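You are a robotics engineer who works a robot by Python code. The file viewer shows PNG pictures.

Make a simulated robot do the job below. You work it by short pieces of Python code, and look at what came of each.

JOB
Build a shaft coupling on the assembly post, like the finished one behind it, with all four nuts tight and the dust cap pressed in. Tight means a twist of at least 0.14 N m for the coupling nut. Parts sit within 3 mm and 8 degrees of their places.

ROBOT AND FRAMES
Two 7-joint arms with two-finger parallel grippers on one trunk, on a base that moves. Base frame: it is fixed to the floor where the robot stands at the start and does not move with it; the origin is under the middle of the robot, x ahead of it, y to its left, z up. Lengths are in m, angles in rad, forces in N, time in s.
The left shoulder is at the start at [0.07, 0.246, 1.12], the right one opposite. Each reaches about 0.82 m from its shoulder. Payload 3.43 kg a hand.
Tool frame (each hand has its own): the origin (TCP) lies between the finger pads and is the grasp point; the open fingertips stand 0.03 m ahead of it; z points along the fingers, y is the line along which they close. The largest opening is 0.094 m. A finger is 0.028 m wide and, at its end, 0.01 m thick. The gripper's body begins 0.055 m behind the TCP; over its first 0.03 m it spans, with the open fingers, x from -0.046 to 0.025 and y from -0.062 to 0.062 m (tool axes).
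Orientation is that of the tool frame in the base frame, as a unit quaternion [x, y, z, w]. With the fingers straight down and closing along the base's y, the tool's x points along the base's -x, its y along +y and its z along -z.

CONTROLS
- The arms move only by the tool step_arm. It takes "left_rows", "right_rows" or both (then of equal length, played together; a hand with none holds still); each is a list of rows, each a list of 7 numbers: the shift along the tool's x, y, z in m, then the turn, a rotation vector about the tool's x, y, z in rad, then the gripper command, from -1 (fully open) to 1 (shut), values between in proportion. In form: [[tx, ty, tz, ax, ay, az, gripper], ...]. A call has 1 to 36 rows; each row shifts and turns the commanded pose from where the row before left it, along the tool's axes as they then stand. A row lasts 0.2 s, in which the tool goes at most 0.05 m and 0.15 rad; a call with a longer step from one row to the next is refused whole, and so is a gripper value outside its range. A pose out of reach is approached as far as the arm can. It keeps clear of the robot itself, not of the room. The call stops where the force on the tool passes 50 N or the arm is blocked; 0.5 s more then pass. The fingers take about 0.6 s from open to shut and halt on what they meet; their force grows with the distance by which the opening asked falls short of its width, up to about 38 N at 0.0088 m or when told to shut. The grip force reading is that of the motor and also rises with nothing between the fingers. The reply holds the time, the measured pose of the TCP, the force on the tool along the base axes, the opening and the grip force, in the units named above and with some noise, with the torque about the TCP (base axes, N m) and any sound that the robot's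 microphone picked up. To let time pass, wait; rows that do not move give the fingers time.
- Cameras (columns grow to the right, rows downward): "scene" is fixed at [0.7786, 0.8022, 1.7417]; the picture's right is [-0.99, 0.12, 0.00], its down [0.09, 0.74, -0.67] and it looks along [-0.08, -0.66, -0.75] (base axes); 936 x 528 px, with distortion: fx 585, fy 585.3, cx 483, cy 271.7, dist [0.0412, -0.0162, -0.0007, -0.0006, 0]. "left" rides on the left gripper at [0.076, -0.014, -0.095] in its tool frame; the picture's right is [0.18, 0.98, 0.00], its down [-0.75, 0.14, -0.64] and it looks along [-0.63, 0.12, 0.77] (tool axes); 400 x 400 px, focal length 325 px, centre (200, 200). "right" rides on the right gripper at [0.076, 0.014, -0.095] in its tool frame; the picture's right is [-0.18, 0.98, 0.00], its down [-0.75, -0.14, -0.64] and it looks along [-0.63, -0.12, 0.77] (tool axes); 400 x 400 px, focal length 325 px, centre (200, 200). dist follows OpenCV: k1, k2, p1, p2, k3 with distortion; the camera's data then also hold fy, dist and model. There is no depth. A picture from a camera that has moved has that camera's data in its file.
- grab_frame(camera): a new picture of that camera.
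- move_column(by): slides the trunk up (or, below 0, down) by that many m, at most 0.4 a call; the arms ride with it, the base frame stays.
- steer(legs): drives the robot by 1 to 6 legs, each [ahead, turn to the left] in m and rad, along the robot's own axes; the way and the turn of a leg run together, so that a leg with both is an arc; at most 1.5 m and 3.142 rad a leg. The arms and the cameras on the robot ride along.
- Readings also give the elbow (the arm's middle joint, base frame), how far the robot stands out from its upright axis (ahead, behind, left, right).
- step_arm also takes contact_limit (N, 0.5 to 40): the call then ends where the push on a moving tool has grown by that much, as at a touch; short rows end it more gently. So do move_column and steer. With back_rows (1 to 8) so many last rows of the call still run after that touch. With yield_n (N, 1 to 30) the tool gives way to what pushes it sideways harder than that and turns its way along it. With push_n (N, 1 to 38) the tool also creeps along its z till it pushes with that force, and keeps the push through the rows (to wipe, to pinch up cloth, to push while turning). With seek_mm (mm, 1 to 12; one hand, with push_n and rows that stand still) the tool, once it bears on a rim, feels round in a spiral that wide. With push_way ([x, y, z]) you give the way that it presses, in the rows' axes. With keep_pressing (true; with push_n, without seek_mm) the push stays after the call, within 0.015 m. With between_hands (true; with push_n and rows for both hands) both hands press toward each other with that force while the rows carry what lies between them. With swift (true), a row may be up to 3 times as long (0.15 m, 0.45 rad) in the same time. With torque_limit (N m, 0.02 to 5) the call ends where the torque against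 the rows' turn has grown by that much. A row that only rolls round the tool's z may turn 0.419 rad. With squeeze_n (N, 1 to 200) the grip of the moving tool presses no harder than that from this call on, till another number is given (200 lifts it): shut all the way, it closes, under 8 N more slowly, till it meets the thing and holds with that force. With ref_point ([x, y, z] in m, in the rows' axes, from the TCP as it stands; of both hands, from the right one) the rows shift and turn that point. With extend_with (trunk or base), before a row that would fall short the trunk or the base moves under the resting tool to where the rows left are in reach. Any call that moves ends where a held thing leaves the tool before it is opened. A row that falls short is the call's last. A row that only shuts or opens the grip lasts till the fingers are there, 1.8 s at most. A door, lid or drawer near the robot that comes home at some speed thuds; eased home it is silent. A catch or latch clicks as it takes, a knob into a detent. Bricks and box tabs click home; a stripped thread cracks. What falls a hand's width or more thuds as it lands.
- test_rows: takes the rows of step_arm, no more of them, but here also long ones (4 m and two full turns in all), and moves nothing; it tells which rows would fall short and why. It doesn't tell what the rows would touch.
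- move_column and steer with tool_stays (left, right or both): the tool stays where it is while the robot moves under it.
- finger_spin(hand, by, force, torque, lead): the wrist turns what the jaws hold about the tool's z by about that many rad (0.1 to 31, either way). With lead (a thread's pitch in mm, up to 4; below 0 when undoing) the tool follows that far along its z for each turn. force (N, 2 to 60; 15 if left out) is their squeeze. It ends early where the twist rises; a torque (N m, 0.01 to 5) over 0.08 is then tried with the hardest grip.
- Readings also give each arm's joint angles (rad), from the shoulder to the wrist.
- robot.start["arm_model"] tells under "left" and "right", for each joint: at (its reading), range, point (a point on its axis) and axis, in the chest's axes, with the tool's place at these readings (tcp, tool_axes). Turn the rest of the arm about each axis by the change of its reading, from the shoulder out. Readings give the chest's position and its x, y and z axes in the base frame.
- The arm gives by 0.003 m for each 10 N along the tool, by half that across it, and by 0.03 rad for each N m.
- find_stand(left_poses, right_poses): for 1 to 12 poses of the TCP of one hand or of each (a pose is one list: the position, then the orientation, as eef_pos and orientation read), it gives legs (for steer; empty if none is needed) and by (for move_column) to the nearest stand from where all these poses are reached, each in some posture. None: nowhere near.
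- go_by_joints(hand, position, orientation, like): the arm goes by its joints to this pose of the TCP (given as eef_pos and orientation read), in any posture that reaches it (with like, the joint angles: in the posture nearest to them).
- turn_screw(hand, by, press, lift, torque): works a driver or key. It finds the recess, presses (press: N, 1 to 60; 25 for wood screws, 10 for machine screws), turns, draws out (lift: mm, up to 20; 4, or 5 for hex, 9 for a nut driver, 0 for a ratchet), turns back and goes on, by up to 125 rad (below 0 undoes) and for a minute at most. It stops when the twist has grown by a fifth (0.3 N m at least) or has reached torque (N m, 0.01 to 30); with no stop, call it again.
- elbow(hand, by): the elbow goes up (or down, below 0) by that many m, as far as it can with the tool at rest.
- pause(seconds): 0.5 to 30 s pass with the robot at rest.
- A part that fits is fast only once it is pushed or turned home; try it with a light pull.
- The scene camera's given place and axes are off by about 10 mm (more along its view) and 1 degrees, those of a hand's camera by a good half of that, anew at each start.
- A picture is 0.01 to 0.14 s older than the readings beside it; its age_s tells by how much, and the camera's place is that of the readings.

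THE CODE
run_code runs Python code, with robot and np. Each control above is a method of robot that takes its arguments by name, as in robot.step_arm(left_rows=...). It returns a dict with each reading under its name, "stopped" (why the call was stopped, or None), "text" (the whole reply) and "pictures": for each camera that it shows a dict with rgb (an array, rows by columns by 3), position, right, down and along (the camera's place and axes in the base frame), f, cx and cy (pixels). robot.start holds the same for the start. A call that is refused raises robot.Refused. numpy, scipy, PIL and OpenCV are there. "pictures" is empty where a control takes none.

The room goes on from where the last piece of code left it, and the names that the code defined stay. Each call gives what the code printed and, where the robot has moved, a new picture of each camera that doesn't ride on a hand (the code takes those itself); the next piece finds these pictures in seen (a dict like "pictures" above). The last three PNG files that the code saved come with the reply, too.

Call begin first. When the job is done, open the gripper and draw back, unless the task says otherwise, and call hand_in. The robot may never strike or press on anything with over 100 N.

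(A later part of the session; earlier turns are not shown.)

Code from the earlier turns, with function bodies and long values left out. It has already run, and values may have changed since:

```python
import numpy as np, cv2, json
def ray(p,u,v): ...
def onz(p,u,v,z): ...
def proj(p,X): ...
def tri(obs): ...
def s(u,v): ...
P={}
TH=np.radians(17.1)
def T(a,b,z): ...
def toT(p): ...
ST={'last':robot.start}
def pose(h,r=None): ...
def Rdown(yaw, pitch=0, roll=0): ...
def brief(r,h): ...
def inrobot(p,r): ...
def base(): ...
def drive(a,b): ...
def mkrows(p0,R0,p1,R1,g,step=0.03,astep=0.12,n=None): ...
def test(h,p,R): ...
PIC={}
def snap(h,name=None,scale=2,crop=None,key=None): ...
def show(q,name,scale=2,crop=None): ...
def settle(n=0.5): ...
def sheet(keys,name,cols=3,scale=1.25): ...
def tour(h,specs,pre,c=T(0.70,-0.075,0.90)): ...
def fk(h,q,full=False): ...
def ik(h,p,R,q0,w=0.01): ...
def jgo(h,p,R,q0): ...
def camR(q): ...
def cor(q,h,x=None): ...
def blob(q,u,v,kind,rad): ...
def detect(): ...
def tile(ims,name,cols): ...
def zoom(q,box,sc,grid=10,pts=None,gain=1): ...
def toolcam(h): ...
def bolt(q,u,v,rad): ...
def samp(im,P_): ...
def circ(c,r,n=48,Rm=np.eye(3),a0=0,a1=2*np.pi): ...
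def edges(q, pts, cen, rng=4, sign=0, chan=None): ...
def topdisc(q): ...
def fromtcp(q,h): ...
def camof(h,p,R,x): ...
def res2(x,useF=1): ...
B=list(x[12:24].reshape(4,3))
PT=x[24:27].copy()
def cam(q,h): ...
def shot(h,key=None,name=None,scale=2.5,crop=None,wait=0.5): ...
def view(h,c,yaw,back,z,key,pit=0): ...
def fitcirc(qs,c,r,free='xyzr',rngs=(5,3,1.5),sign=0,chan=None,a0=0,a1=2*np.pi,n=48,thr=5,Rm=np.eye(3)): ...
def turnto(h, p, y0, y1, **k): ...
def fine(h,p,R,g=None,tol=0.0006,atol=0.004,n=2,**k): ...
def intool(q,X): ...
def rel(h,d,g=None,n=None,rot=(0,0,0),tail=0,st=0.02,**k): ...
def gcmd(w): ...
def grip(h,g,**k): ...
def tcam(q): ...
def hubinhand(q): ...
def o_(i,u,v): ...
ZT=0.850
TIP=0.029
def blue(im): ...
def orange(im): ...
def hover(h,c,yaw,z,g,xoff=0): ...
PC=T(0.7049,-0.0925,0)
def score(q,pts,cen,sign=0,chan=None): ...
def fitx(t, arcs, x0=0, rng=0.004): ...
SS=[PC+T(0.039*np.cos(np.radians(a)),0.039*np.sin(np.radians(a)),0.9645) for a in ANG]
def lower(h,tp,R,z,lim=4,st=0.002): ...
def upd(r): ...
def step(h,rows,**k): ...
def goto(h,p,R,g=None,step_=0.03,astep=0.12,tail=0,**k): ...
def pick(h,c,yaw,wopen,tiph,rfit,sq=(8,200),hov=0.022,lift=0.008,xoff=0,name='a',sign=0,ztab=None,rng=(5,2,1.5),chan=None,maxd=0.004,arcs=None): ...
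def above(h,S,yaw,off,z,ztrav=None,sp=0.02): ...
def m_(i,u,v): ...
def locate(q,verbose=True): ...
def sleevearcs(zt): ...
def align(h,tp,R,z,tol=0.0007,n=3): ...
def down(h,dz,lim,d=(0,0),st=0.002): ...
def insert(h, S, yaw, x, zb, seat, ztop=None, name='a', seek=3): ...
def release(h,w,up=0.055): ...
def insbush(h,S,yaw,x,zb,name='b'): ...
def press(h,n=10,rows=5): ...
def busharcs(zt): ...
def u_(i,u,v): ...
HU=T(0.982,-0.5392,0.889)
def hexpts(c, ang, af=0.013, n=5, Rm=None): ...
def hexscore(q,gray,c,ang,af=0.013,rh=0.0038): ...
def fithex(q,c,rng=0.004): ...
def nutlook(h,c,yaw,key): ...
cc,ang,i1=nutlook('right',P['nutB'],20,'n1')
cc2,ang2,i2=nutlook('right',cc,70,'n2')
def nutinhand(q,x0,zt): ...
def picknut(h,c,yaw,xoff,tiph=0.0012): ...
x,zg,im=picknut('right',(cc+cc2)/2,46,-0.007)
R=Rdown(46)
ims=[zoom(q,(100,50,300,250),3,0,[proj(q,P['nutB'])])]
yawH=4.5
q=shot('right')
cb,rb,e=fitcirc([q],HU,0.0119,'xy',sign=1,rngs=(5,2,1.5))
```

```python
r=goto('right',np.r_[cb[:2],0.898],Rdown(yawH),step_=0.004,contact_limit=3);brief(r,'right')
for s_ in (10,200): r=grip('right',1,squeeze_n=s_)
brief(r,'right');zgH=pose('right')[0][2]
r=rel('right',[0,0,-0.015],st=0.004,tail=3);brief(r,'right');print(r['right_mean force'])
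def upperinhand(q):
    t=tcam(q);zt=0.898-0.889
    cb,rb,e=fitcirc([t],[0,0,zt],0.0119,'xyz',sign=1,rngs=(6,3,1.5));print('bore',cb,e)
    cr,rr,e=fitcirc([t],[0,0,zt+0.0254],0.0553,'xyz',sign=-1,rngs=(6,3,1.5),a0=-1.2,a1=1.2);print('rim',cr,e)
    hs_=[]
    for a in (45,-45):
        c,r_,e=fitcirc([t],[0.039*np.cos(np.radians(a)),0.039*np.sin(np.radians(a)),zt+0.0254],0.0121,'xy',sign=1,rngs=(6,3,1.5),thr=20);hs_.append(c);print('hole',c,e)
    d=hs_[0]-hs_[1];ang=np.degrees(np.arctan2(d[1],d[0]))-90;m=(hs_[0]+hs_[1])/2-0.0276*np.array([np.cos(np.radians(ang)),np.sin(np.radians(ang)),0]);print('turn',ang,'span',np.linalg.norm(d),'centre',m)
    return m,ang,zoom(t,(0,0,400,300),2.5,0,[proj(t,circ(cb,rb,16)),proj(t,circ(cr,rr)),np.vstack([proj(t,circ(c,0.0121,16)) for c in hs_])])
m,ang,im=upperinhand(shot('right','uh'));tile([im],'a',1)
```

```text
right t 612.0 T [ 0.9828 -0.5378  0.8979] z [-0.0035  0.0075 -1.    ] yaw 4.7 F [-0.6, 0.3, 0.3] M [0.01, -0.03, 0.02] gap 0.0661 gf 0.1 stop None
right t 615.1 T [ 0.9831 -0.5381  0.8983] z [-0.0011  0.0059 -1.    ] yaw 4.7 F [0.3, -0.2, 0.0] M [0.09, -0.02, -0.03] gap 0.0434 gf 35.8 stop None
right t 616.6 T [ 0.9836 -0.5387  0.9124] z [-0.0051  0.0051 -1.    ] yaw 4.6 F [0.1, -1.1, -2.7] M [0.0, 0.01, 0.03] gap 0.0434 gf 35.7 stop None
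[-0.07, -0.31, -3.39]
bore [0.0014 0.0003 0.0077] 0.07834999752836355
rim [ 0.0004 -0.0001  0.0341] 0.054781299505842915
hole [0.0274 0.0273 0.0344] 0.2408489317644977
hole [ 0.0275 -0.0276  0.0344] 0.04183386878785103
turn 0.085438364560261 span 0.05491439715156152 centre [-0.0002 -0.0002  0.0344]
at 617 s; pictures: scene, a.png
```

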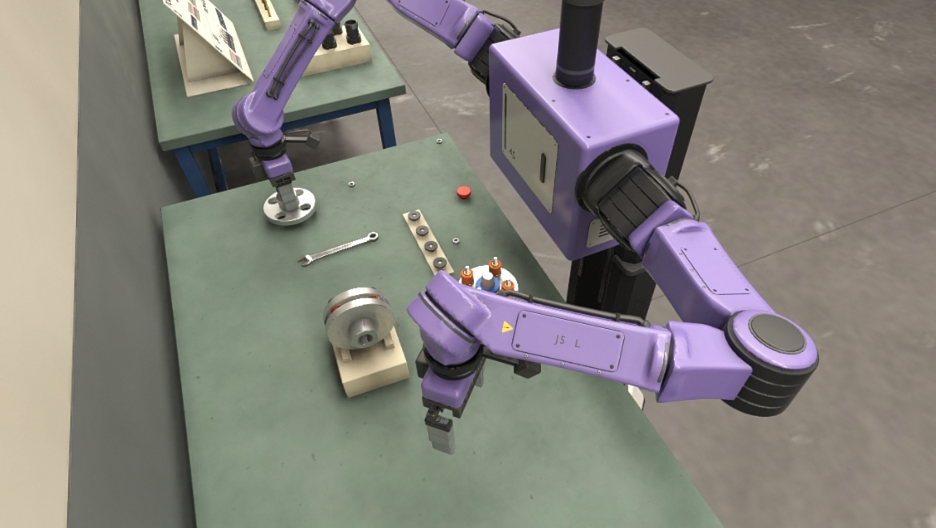

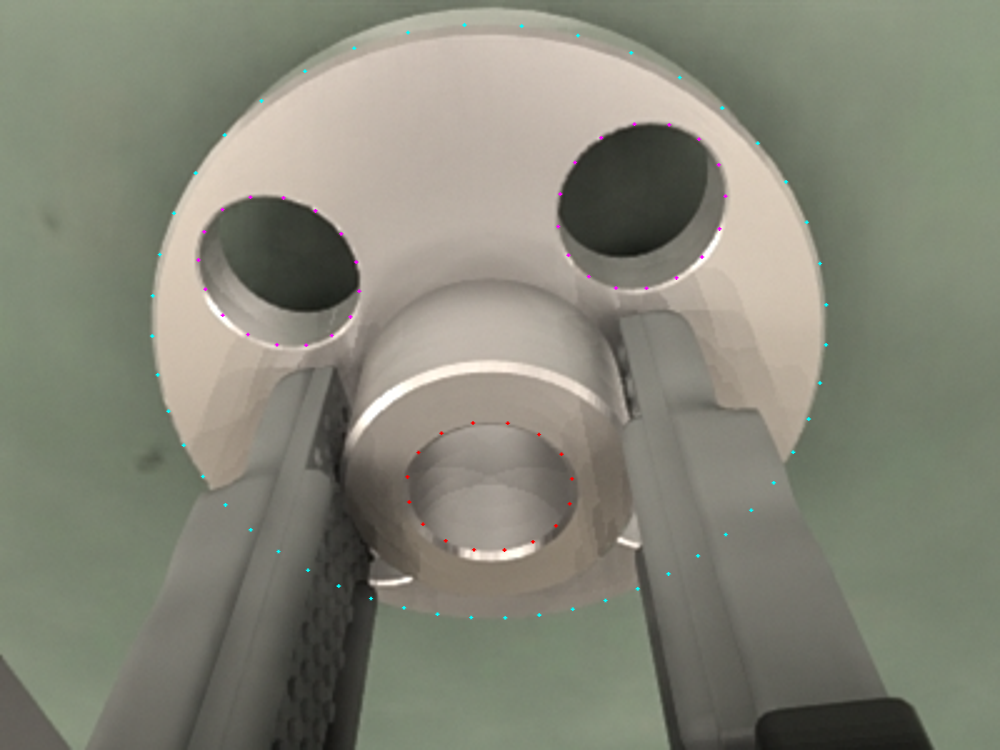

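```python
goto('right',np.r_[pose('right')[0][:2],1.045],Rdown(yawH),step_=0.012)
r=upd(robot.steer(legs=[[-0.2,0]]));print(r['stopped'],base(),toT(r['chest position']));brief(r,'right')
zbH=0.048
tp,R=above('right',PC,89.7,[0,0],0.966+zbH+0.004,ztrav=1.045)
q=shot('right','uh2');m,ang,im=upperinhand(q)
q=locate(q);p,R1=q['tcp'];print(R1.T@(tp+[0,0,p[2]]-p),R1[:,2])
tile([zoom(q,(0,0,400,300),3,0,[proj(q,SS),np.vstack([proj(q,circ(np.r_[s__[:2],0.951],0.0106,12)) for s__ in SS]),proj(q,B)])],'a',1)
```

```text
None (np.float64(0.2455927409407735), np.float64(-0.18896786921907682), np.float64(-0.25504082315379983)) [ 0.2484 -0.1918  1.1608]
right t 621.8 T [ 0.7777 -0.5382  1.0441] z [ 0.0008 -0.0039 -1.    ] yaw 4.7 F [-0.2, 0.7, -4.6] M [0.01, 0.03, -0.01] gap 0.0434 gf 35.7 stop None
bore [0.0009 0.0004 0.0082] 0.14516915702520639
rim [-0.0001 -0.0004  0.0378] 0.1496867154701395
hole [0.0275 0.0275 0.0344] 0.22982167629279193
hole [ 0.0276 -0.0276  0.0344] 0.1268367347769373
turn 0.12502687313305216 span 0.0551314647246049 centre [-0.     -0.0001  0.0344]
locate 0 screws [0. 0. 0.] [0. 0. 0.]
[ 0.     -0.0007  0.    ] [ 0.0016 -0.0012 -1.    ]
at 629 s; pictures: scene, a.png
```

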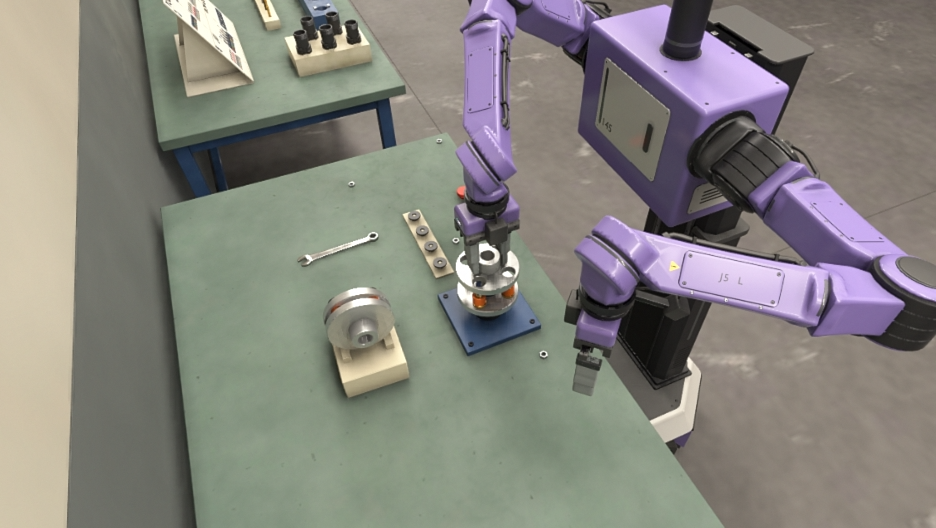

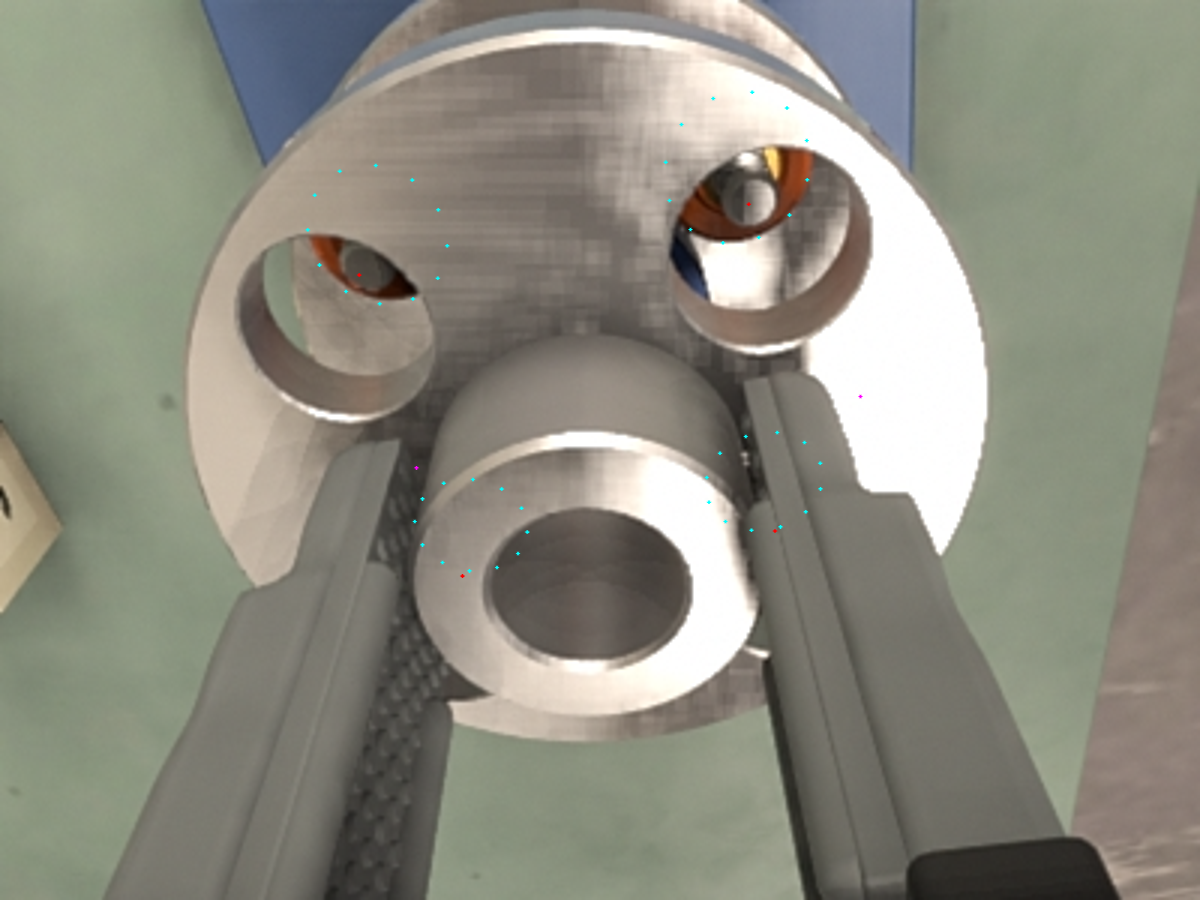

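```python
z,st=down('right',0.026,4,d=(0.0004,0))
print('underside',z-zbH)
if not st:
    z,st=down('right',0.015,7);print('underside',z-zbH)
q=shot('right',wait=0);print(ST['last']['right_wrist_torque'])
tile([zoom(q,(0,0,400,300),3,0,[proj(q,SS)])],'a',1)
```

```text
down: z 0.9924 stop False F [-0.58, -0.95, -3.11] gap 0.0434
underside 0.9443999999999999
down: z 0.9845 stop True F [0.44, -0.76, -2.16] gap 0.0434
underside 0.9365
[0.0, -0.01, 0.0]
at 636 s; pictures: scene, a.png
```

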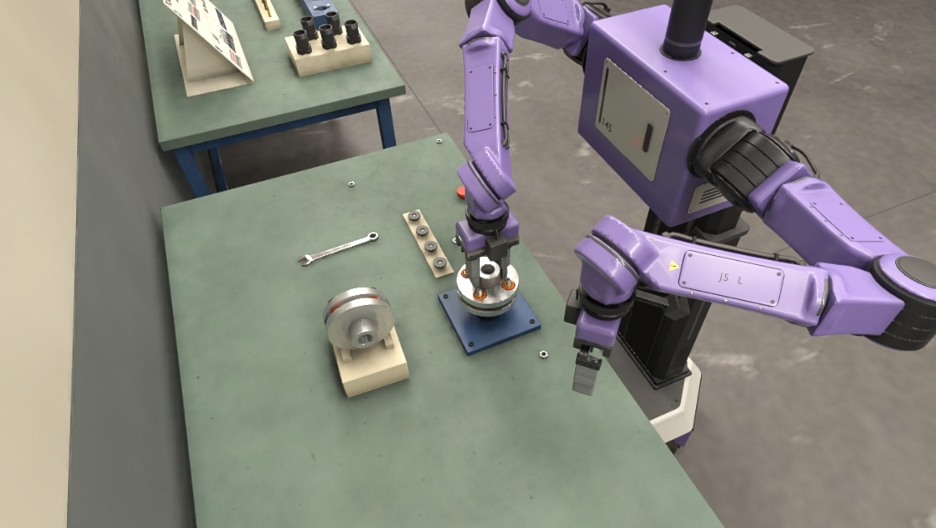

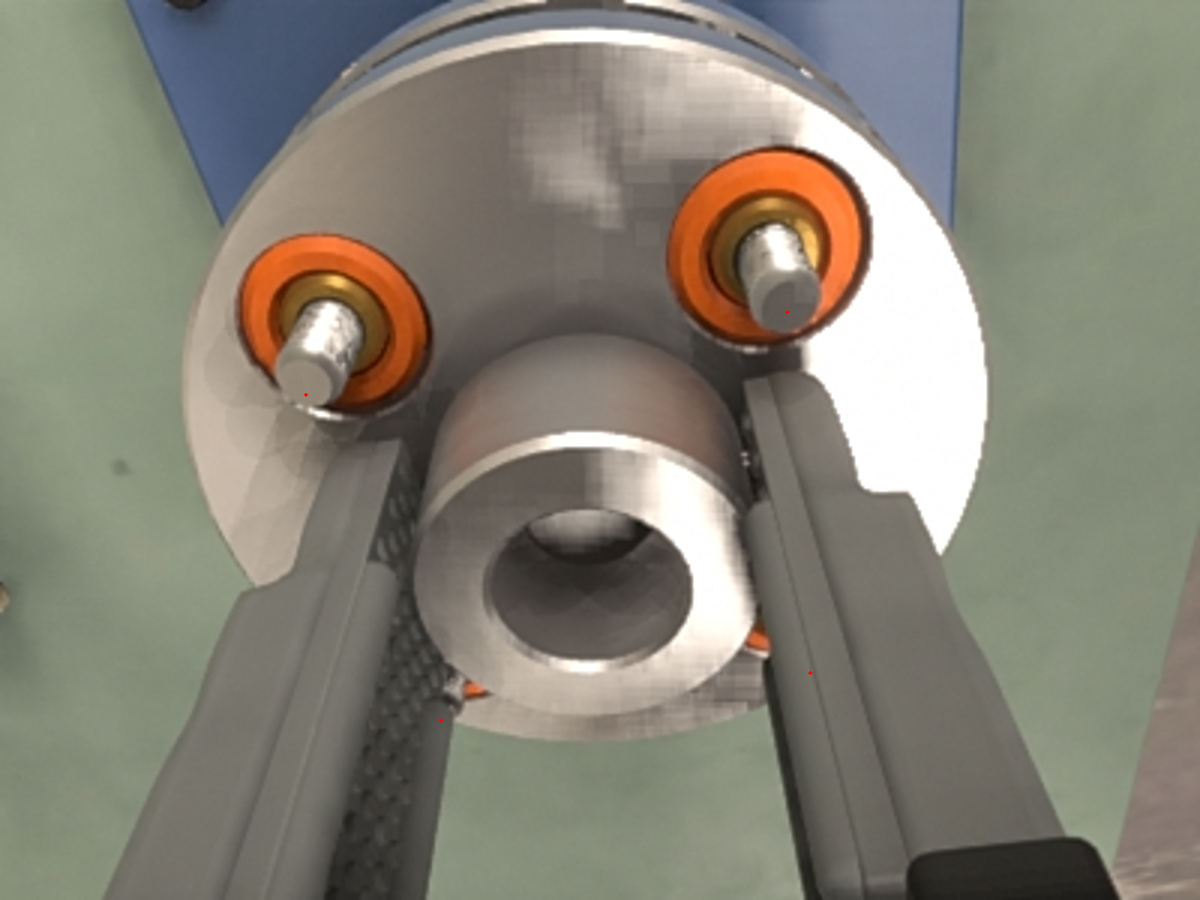

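```python
press('right',15,6)
release('right',0.056,0.055)
goto('right',np.r_[PC[:2],1.04],Rdown(90),g=-1)
view('right',PT,45,0.02,1.04,'a9');view('right',PT,130,0.02,1.04,'a10')
view('right',PT,80,0.10,0.975,'a11',35)
ims=[]
for k in ['a9','a10','a11']:
    q=locate(PIC[k]);PIC[k+'l']=q;u,v=proj(q,PT)[0]
    ims.append(zoom(q,(u-110,v-130,u+110,v+110),3,10,[proj(q,SS)]))
ims.append(zoom(PIC['s2'],(50,30,230,230),3.6))
tile(ims,'a',2)
```

```text
press z 0.9843 [1.14, -1.18, 8.71]
locate 2 screws [-0.3  0.1 -0.6] [ 0.3  0.  -0.4]
locate 1 screws [ 0.3  0.4 -0. ] [-0.4 -0.   0.2]
locate 0 screws [0. 0. 0.] [0. 0. 0.]
at 650 s; pictures: scene, a.png
```

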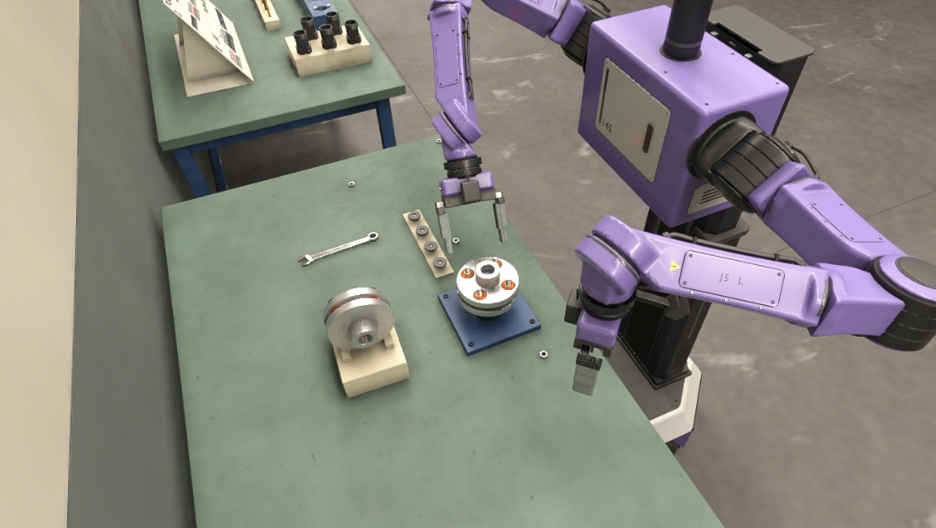

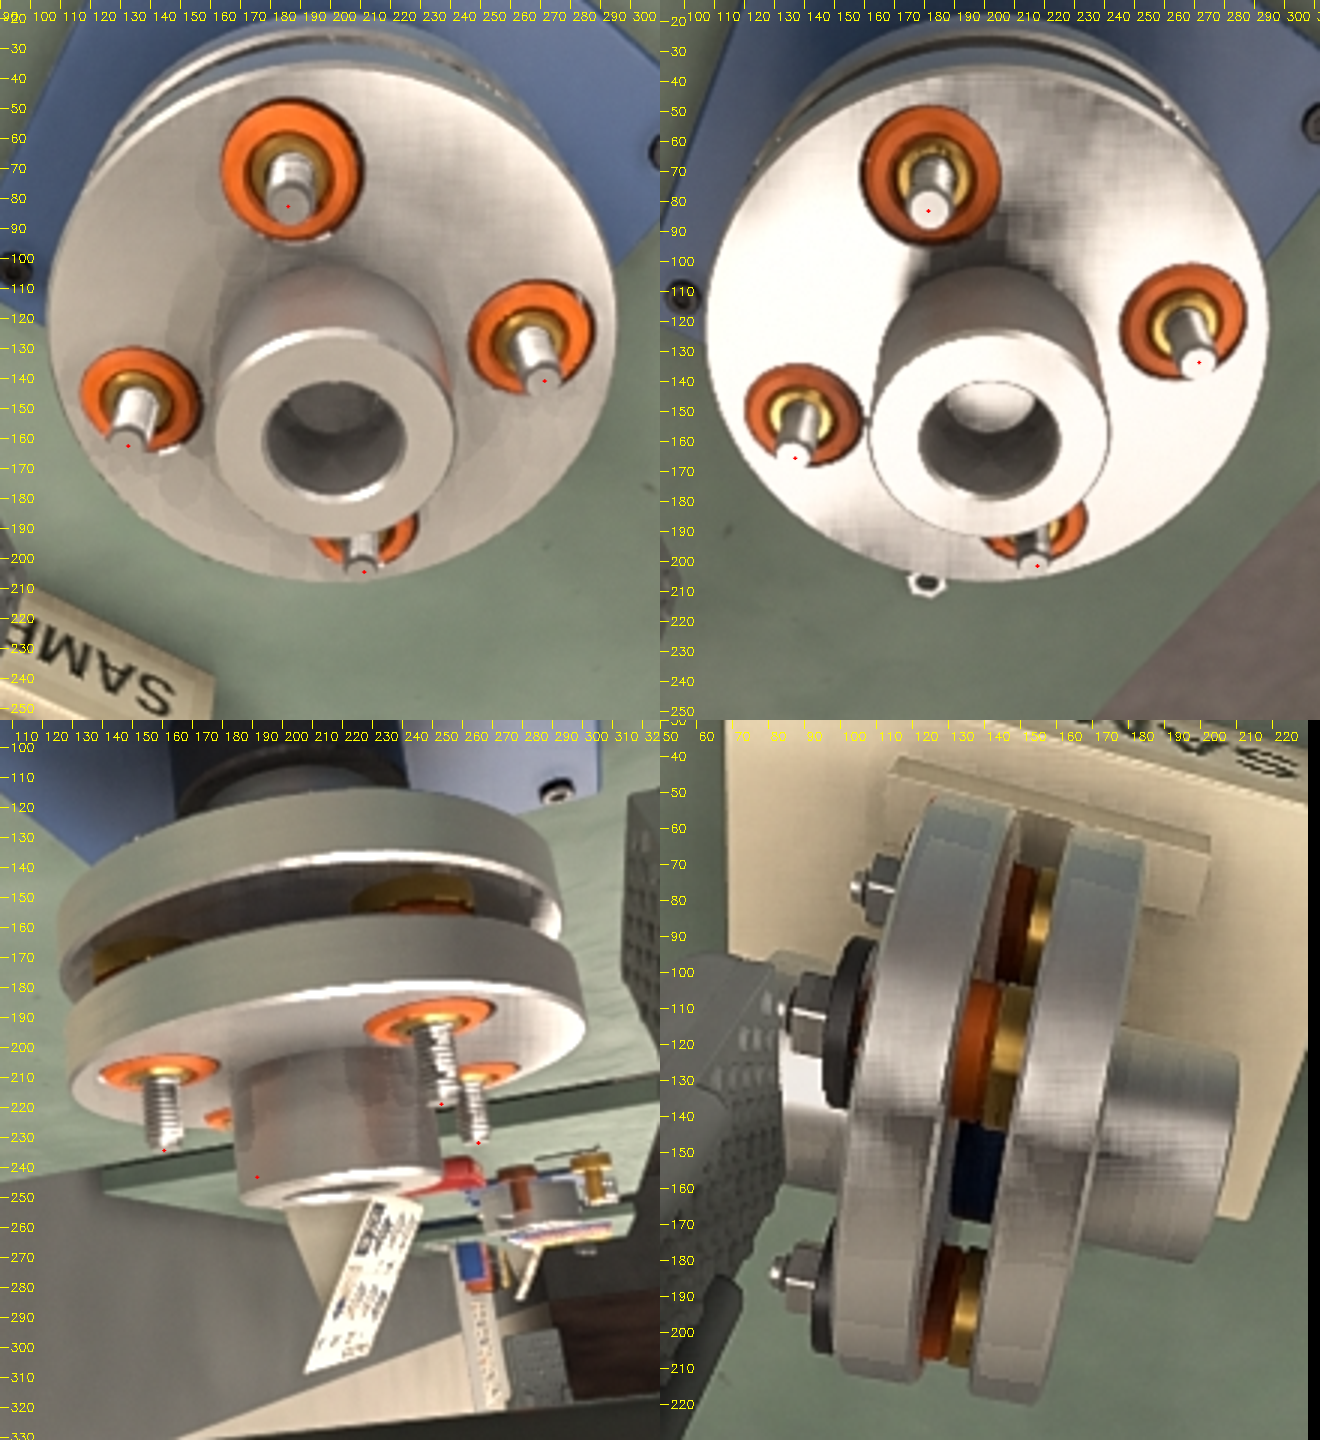

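```python
goto('right',T(0.72,-0.25,1.03),Rdown(60))
view('right',P['w3'],0,0.01,0.93,'w1');view('right',P['w2'],60,0.01,0.93,'w2');view('right',P['w2'],0,0.075,0.915,'w3',35);
goto('right',np.r_[P['w2'][:2],0.95],Rdown(60))
view('right',P['w2'],150,0.02,0.94,'w4')
sheet(['w1','w2','w3','w4'],'a',2,1.75)
```

```text
at 667 s; pictures: scene, a.png
```

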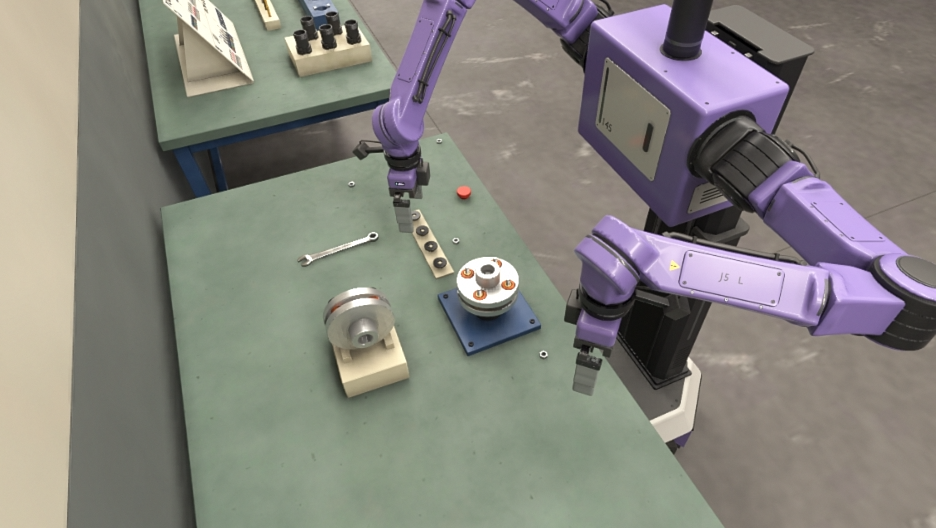

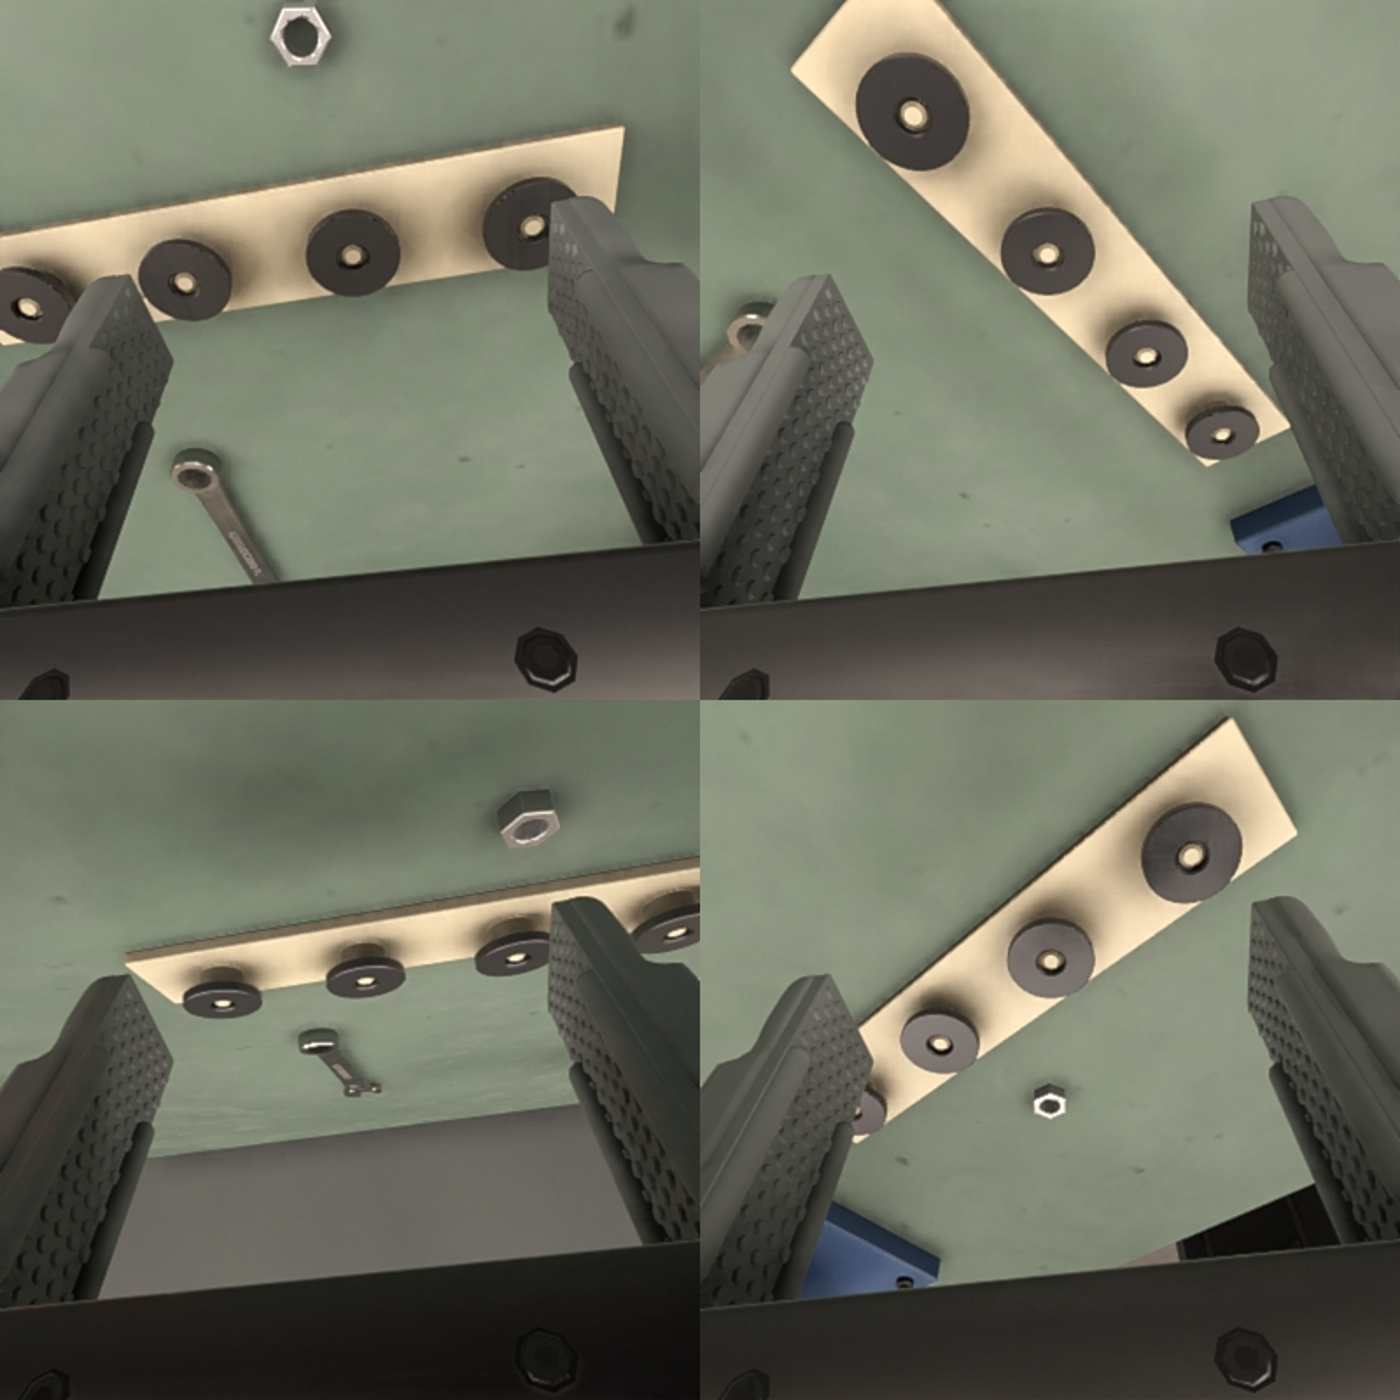

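```python
Ws=[PIC[k] for k in ['w1','w2','w3','w4']]
def w_(i,u,v): return (Ws[i],(u%700)/1.75,(v%700)/1.75)
for k,oo in [('w1',[w_(0,29,307),w_(1,913,116),w_(2,222,1003),w_(3,1191,856)]),('w2',[w_(0,184,283),w_(1,1047,255),w_(2,366,981),w_(3,1050,961)]),('w3',[w_(0,353,256),w_(1,1146,356),w_(2,517,957),w_(3,939,1044)]),('w4',[w_(0,533,227),w_(1,1222,436),w_(2,679,932)])]:
    X,e=tri(oo);P[k]=X;print(k,toT(X),e)
X,e=tri([w_(0,300,36),w_(2,530,828),w_(3,1050,1106)]);print('nutC',toT(X),e);P['nutC']=X
X,e=tri([w_(1,791,70),w_(2,125,962),w_(3,1230,716)]);print('strip',toT(X),e)
c,r_,e=fitcirc(Ws,P['w2'],0.013,'xyzr',sign=1,rngs=(3,2,1.5),a0=0,a1=2*np.pi);print(toT(c),r_,e)
ims=[]
for q in Ws:
    u,v=proj(q,P['w2'])[0];ims.append(zoom(q,(u-35,v-38,u+35,v+32),9,10,[proj(q,circ(P['w2'],0.013,20)),proj(q,circ(P['w2']-[0,0,0.004],0.013,20)),proj(q,circ(P['w2'],0.0045,12))],gain=1.6))
tile(ims,'a',2)
```

```text
w1 [ 0.7427 -0.3987  0.8656] [0.0007, 0.0008, 0.0007, 0.0001]
w2 [ 0.743  -0.3469  0.8657] [0.0006, 0.0006, 0.0003, 0.0002]
w3 [ 0.7432 -0.2949  0.8654] [0.0005, 0.0004, 0.0005, 0.0004]
w4 [ 0.7438 -0.2424  0.8651] [0.0006, 0.0005, 0.0004]
nutC [ 0.6856 -0.2976  0.8556] [0.0006, 0.0006, 0.0001]
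strip [ 0.7593 -0.4313  0.8413] [0.0103, 0.013, 0.0047]
[ 0.7429 -0.3471  0.8664] 0.01403591656368124 0.1537375863865971
at 667 s; pictures: a.png
```

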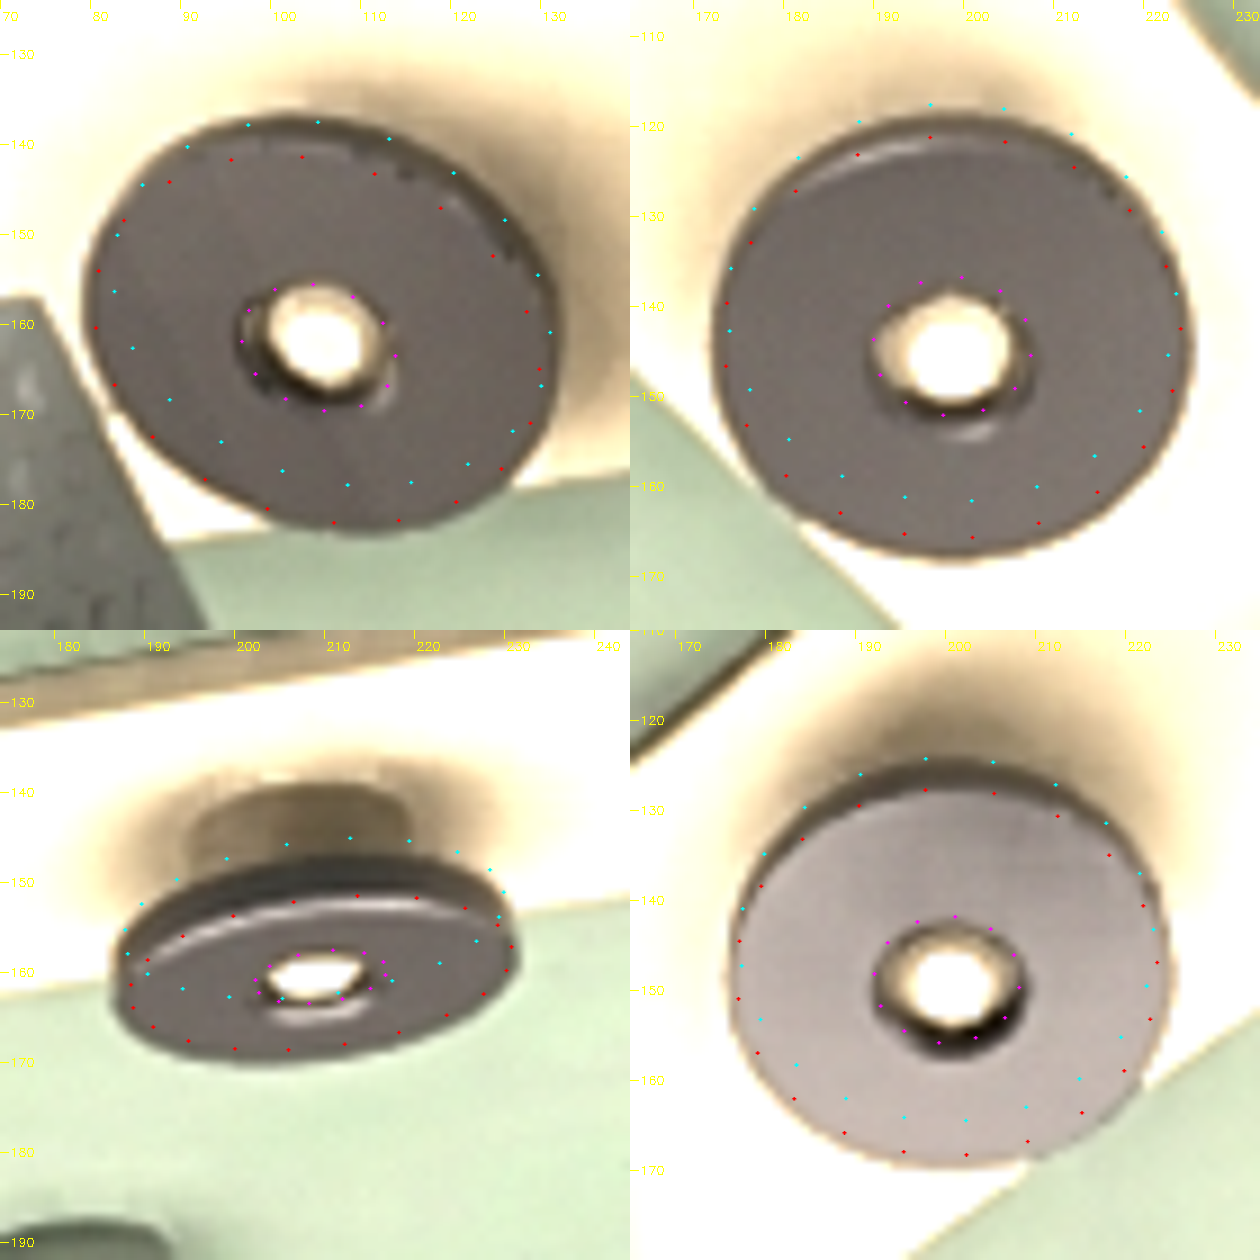

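```python
for k in ['w1','w2','w3','w4']: P[k][2]=0.8663
def washarcs(zt): return [(zt,0.0138,np.pi,0.55,1,None),(zt+0.0033,0.0138,0,0.55,1,None)]
goto('right',np.r_[P['w4'][:2],0.95],Rdown(90),g=gcmd(0.042))
x,zg=pick('right',P['w4'],90,0.042,0.0105,0.014,sign=1,arcs=washarcs,name='a',sq=(200,),lift=0.012)
```

```text
seen [ 0.7437 -0.2422  0.8663] moved [-0.1  0.1  0. ] 0.14
right t 674.0 T [ 0.7431 -0.2438  0.8898] z [-0.0019 -0.006  -1.    ] yaw 90.3 F [-0.7, -0.5, -0.4] M [0.01, -0.01, -0.01] gap 0.0421 gf 0.0 stop None
right t 675.0 T [ 0.7432 -0.2437  0.8896] z [-0.0003 -0.0072 -1.    ] yaw 90.3 F [-0.1, 0.0, 0.5] M [-0.02, 0.03, 0.0] gap 0.0264 gf 37.9 stop None
right t 676.5 T [ 0.7433 -0.2432  0.8995] z [-0.0003 -0.0072 -1.    ] yaw 90.3 F [0.5, -1.0, -0.6] M [0.01, -0.01, 0.0] gap 0.0264 gf 38.2 stop None
x each [-3.6 -0.8] all -0.8
at 676 s; pictures: scene, a.png
```

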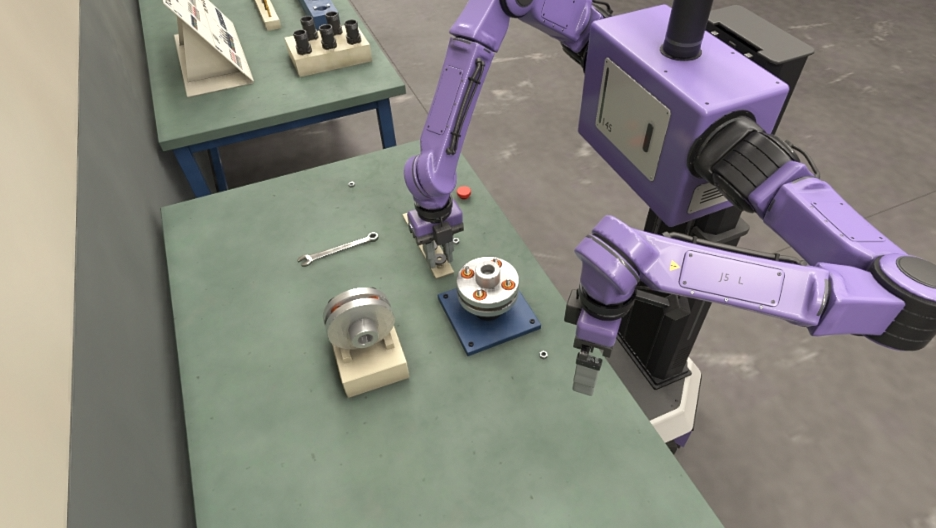

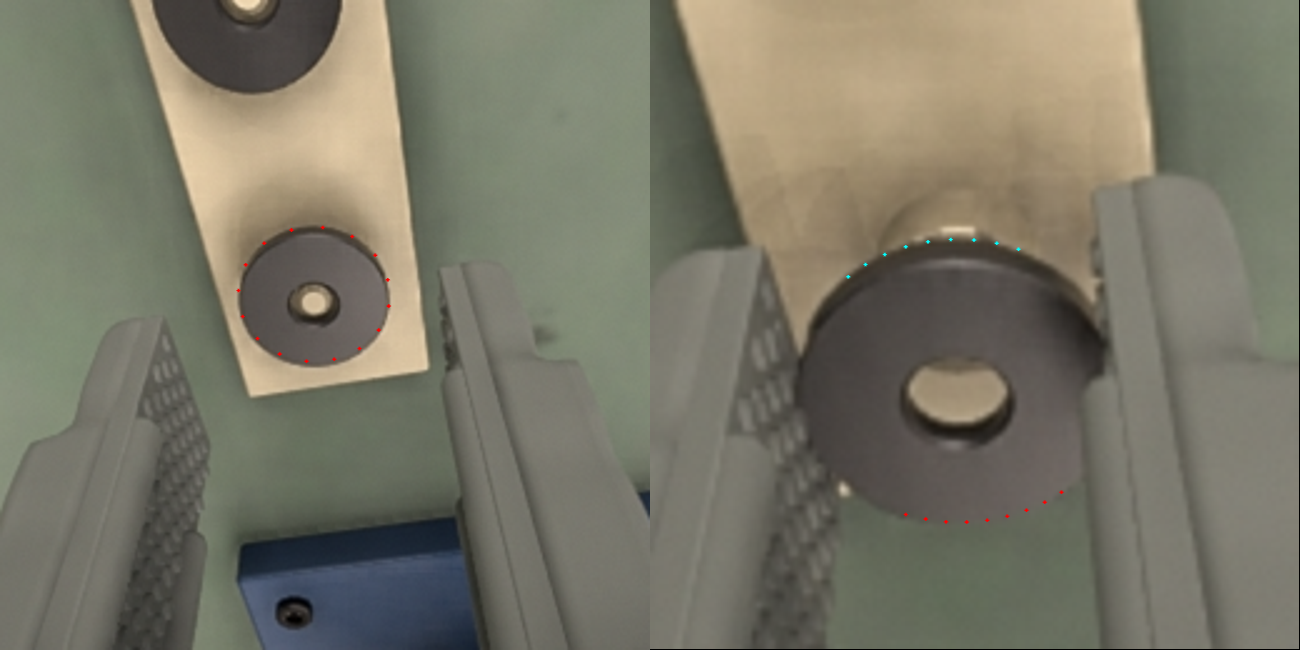

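```python
def washover(h,S,yaw,x,zb):
    tp,R=above(h,S,yaw,[x,0],0.966+zb+0.003,ztrav=1.02)
    q,d=align(h,tp,R,0.966+zb+0.003,tol=0.0006,n=4)
    p,R1=q['tcp'];hole=p+R1@np.array([x,0,zb])
    return tp,R,[zoom(q,(50,0,350,300),2.2,0,[proj(q,SS),proj(q,B)]),zoom(q,(160,135,240,215),8.25,10,[proj(q,circ(S,0.003,12)),proj(q,circ(np.r_[hole[:2],0.966],0.003,12))],gain=1.3)]
zbW=0.0268
tp,R,ims=washover('right',SS[2],45,-0.0008,zbW);tile(ims,'a',2)
```

```text
align [ 0.8 -1.9  0.3] tilt [0. 5.]
align [ 0.5 -0.3 -0.1] tilt [-2. -1.]
at 685 s; pictures: scene, a.png
```

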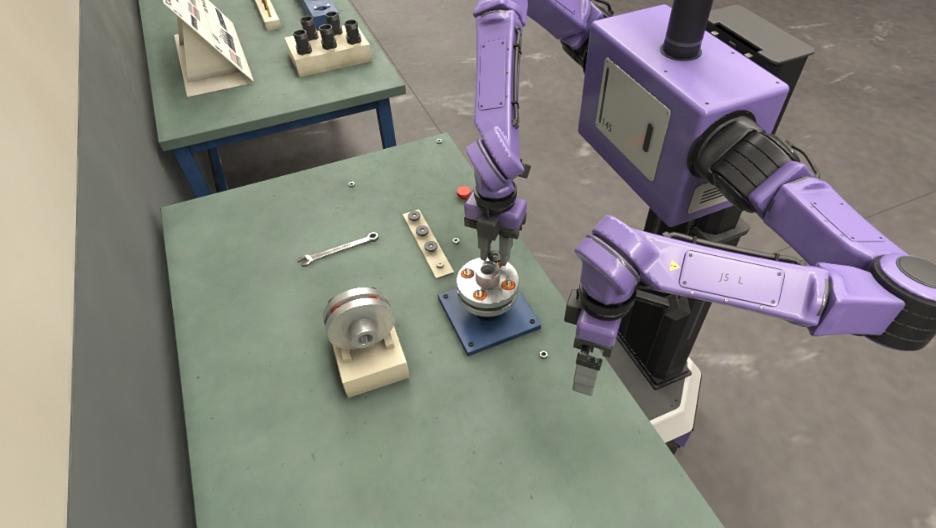

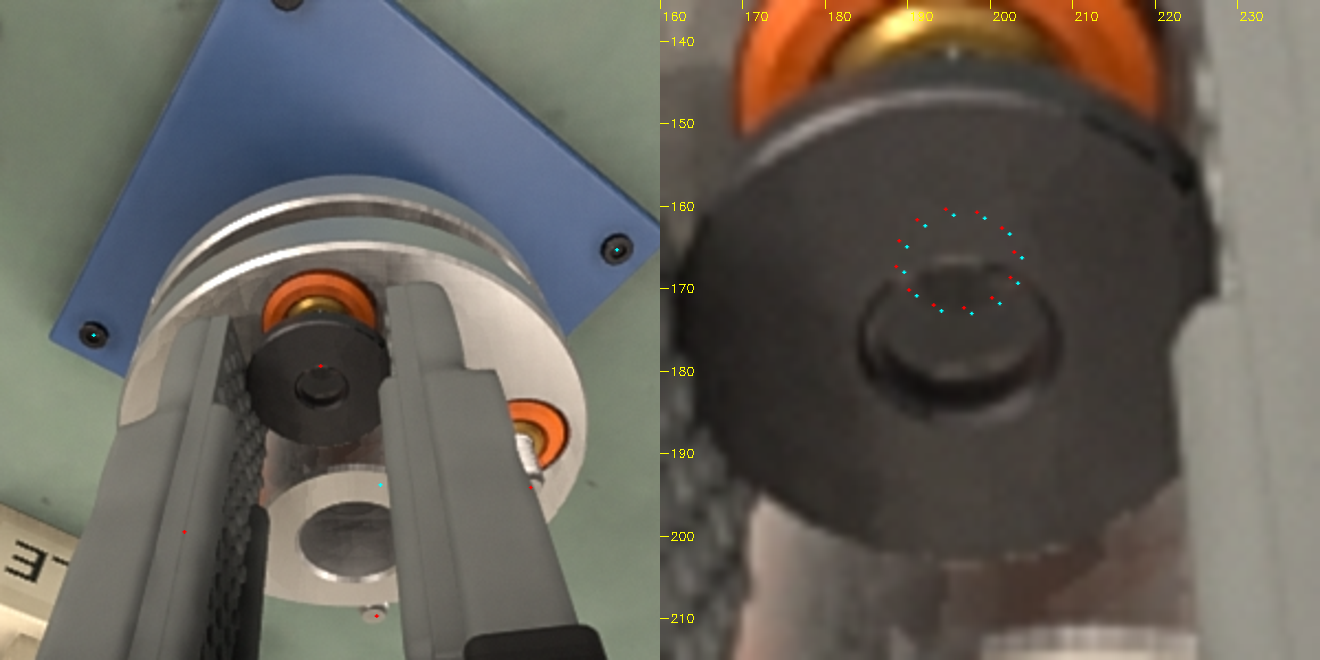

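```python
z,st=down('right',0.009,2,st=0.001,d=(0.0003,-0.0002))
q=shot('right',wait=0);ims=[zoom(q,(130,100,270,240),4.5,10)]
if not st:
    z,st=down('right',0.011,3,st=0.001);q=shot('right',wait=0);ims.append(zoom(q,(130,100,270,240),4.5,10))
print('tips',z-TIP);tile(ims,'a',2)
```

```text
down: z 0.9872 stop False F [-0.02, -0.46, 0.04] gap 0.0264
down: z 0.9791 stop True F [0.21, -0.14, 1.12] gap 0.0264
tips 0.9501
at 691 s; pictures: scene, a.png
```

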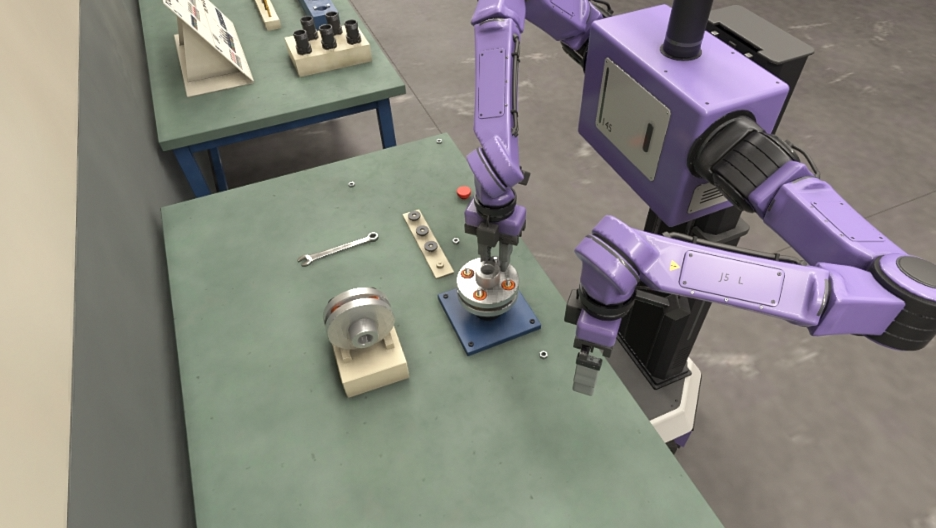

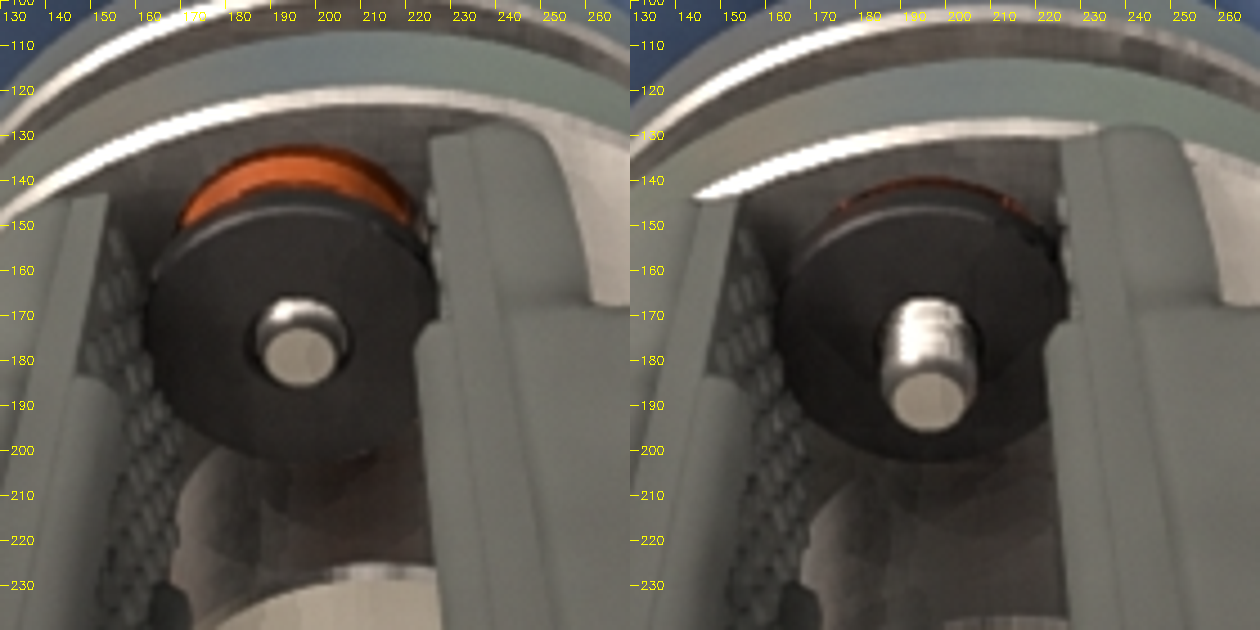

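```python
def washer(k,j,yaw):
    h='right'
    goto(h,np.r_[pose(h)[0][:2],1.02],pose(h)[1],step_=0.012)
    goto(h,np.r_[P[k][:2],1.02],Rdown(90),g=gcmd(0.042))
    x,zg=pick(h,P[k],90,0.042,0.0105,0.014,sign=1,arcs=washarcs,name='a',sq=(200,),lift=0.012)
    zb=(zg+0.8895)/2-0.8628
    tp,R,ims=washover(h,SS[j],yaw,x,zb)
    z,st=down(h,0.009,2,st=0.001)
    if not st: z,st=down(h,0.011,3,st=0.001)
    q=locate(shot(h,wait=0));ims[1]=zoom(q,(130,100,270,240),4.7,10);tile(ims,'b',2)
    print('tips',z-TIP,'off',(R.T@(tp-q['tcp'][0])*1000).round(1)[:2]);return z-TIP<0.953
release('right',0.038,0.04);PIC['wa']=shot('right');show(PIC['wa'],'c',4,(100,50,300,250))
ok=washer('w3',3,135)
```

```text
seen [ 0.7428 -0.2935  0.8663] moved [-0.8  1.2  0. ] 0.02
right t 701.1 T [ 0.7424 -0.2952  0.8891] z [ 0.0004 -0.0028 -1.    ] yaw 89.9 F [0.8, -0.7, 0.3] M [0.0, -0.02, -0.07] gap 0.0423 gf 0.0 stop None
right t 702.1 T [ 0.7429 -0.2948  0.8893] z [ 0.0004 -0.0028 -1.    ] yaw 90.1 F [0.0, -0.3, -0.1] M [-0.01, -0.02, -0.02] gap 0.0263 gf 37.7 stop None
right t 703.6 T [ 0.7417 -0.2956  0.9002] z [ 0.0004 -0.0028 -1.    ] yaw 90.1 F [0.2, -0.8, 0.9] M [0.04, 0.01, -0.02] gap 0.0263 gf 37.7 stop None
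x each [-0.9 -0.3] all -0.6
align [-0.7 -0.4  0.6] tilt [5. 1.]
align [ 0.2 -0.5  0.4] tilt [4. 1.]
down: z 0.9881 stop True F [-0.22, -0.36, -0.65] gap 0.0263
locate 2 screws [ 1.   0.9 -0.8] [-0.8 -0.1 -0. ]
tips 0.9591 off [ 1.  -0.2]
at 714 s; pictures: scene, c.png, a.png, b.png
```

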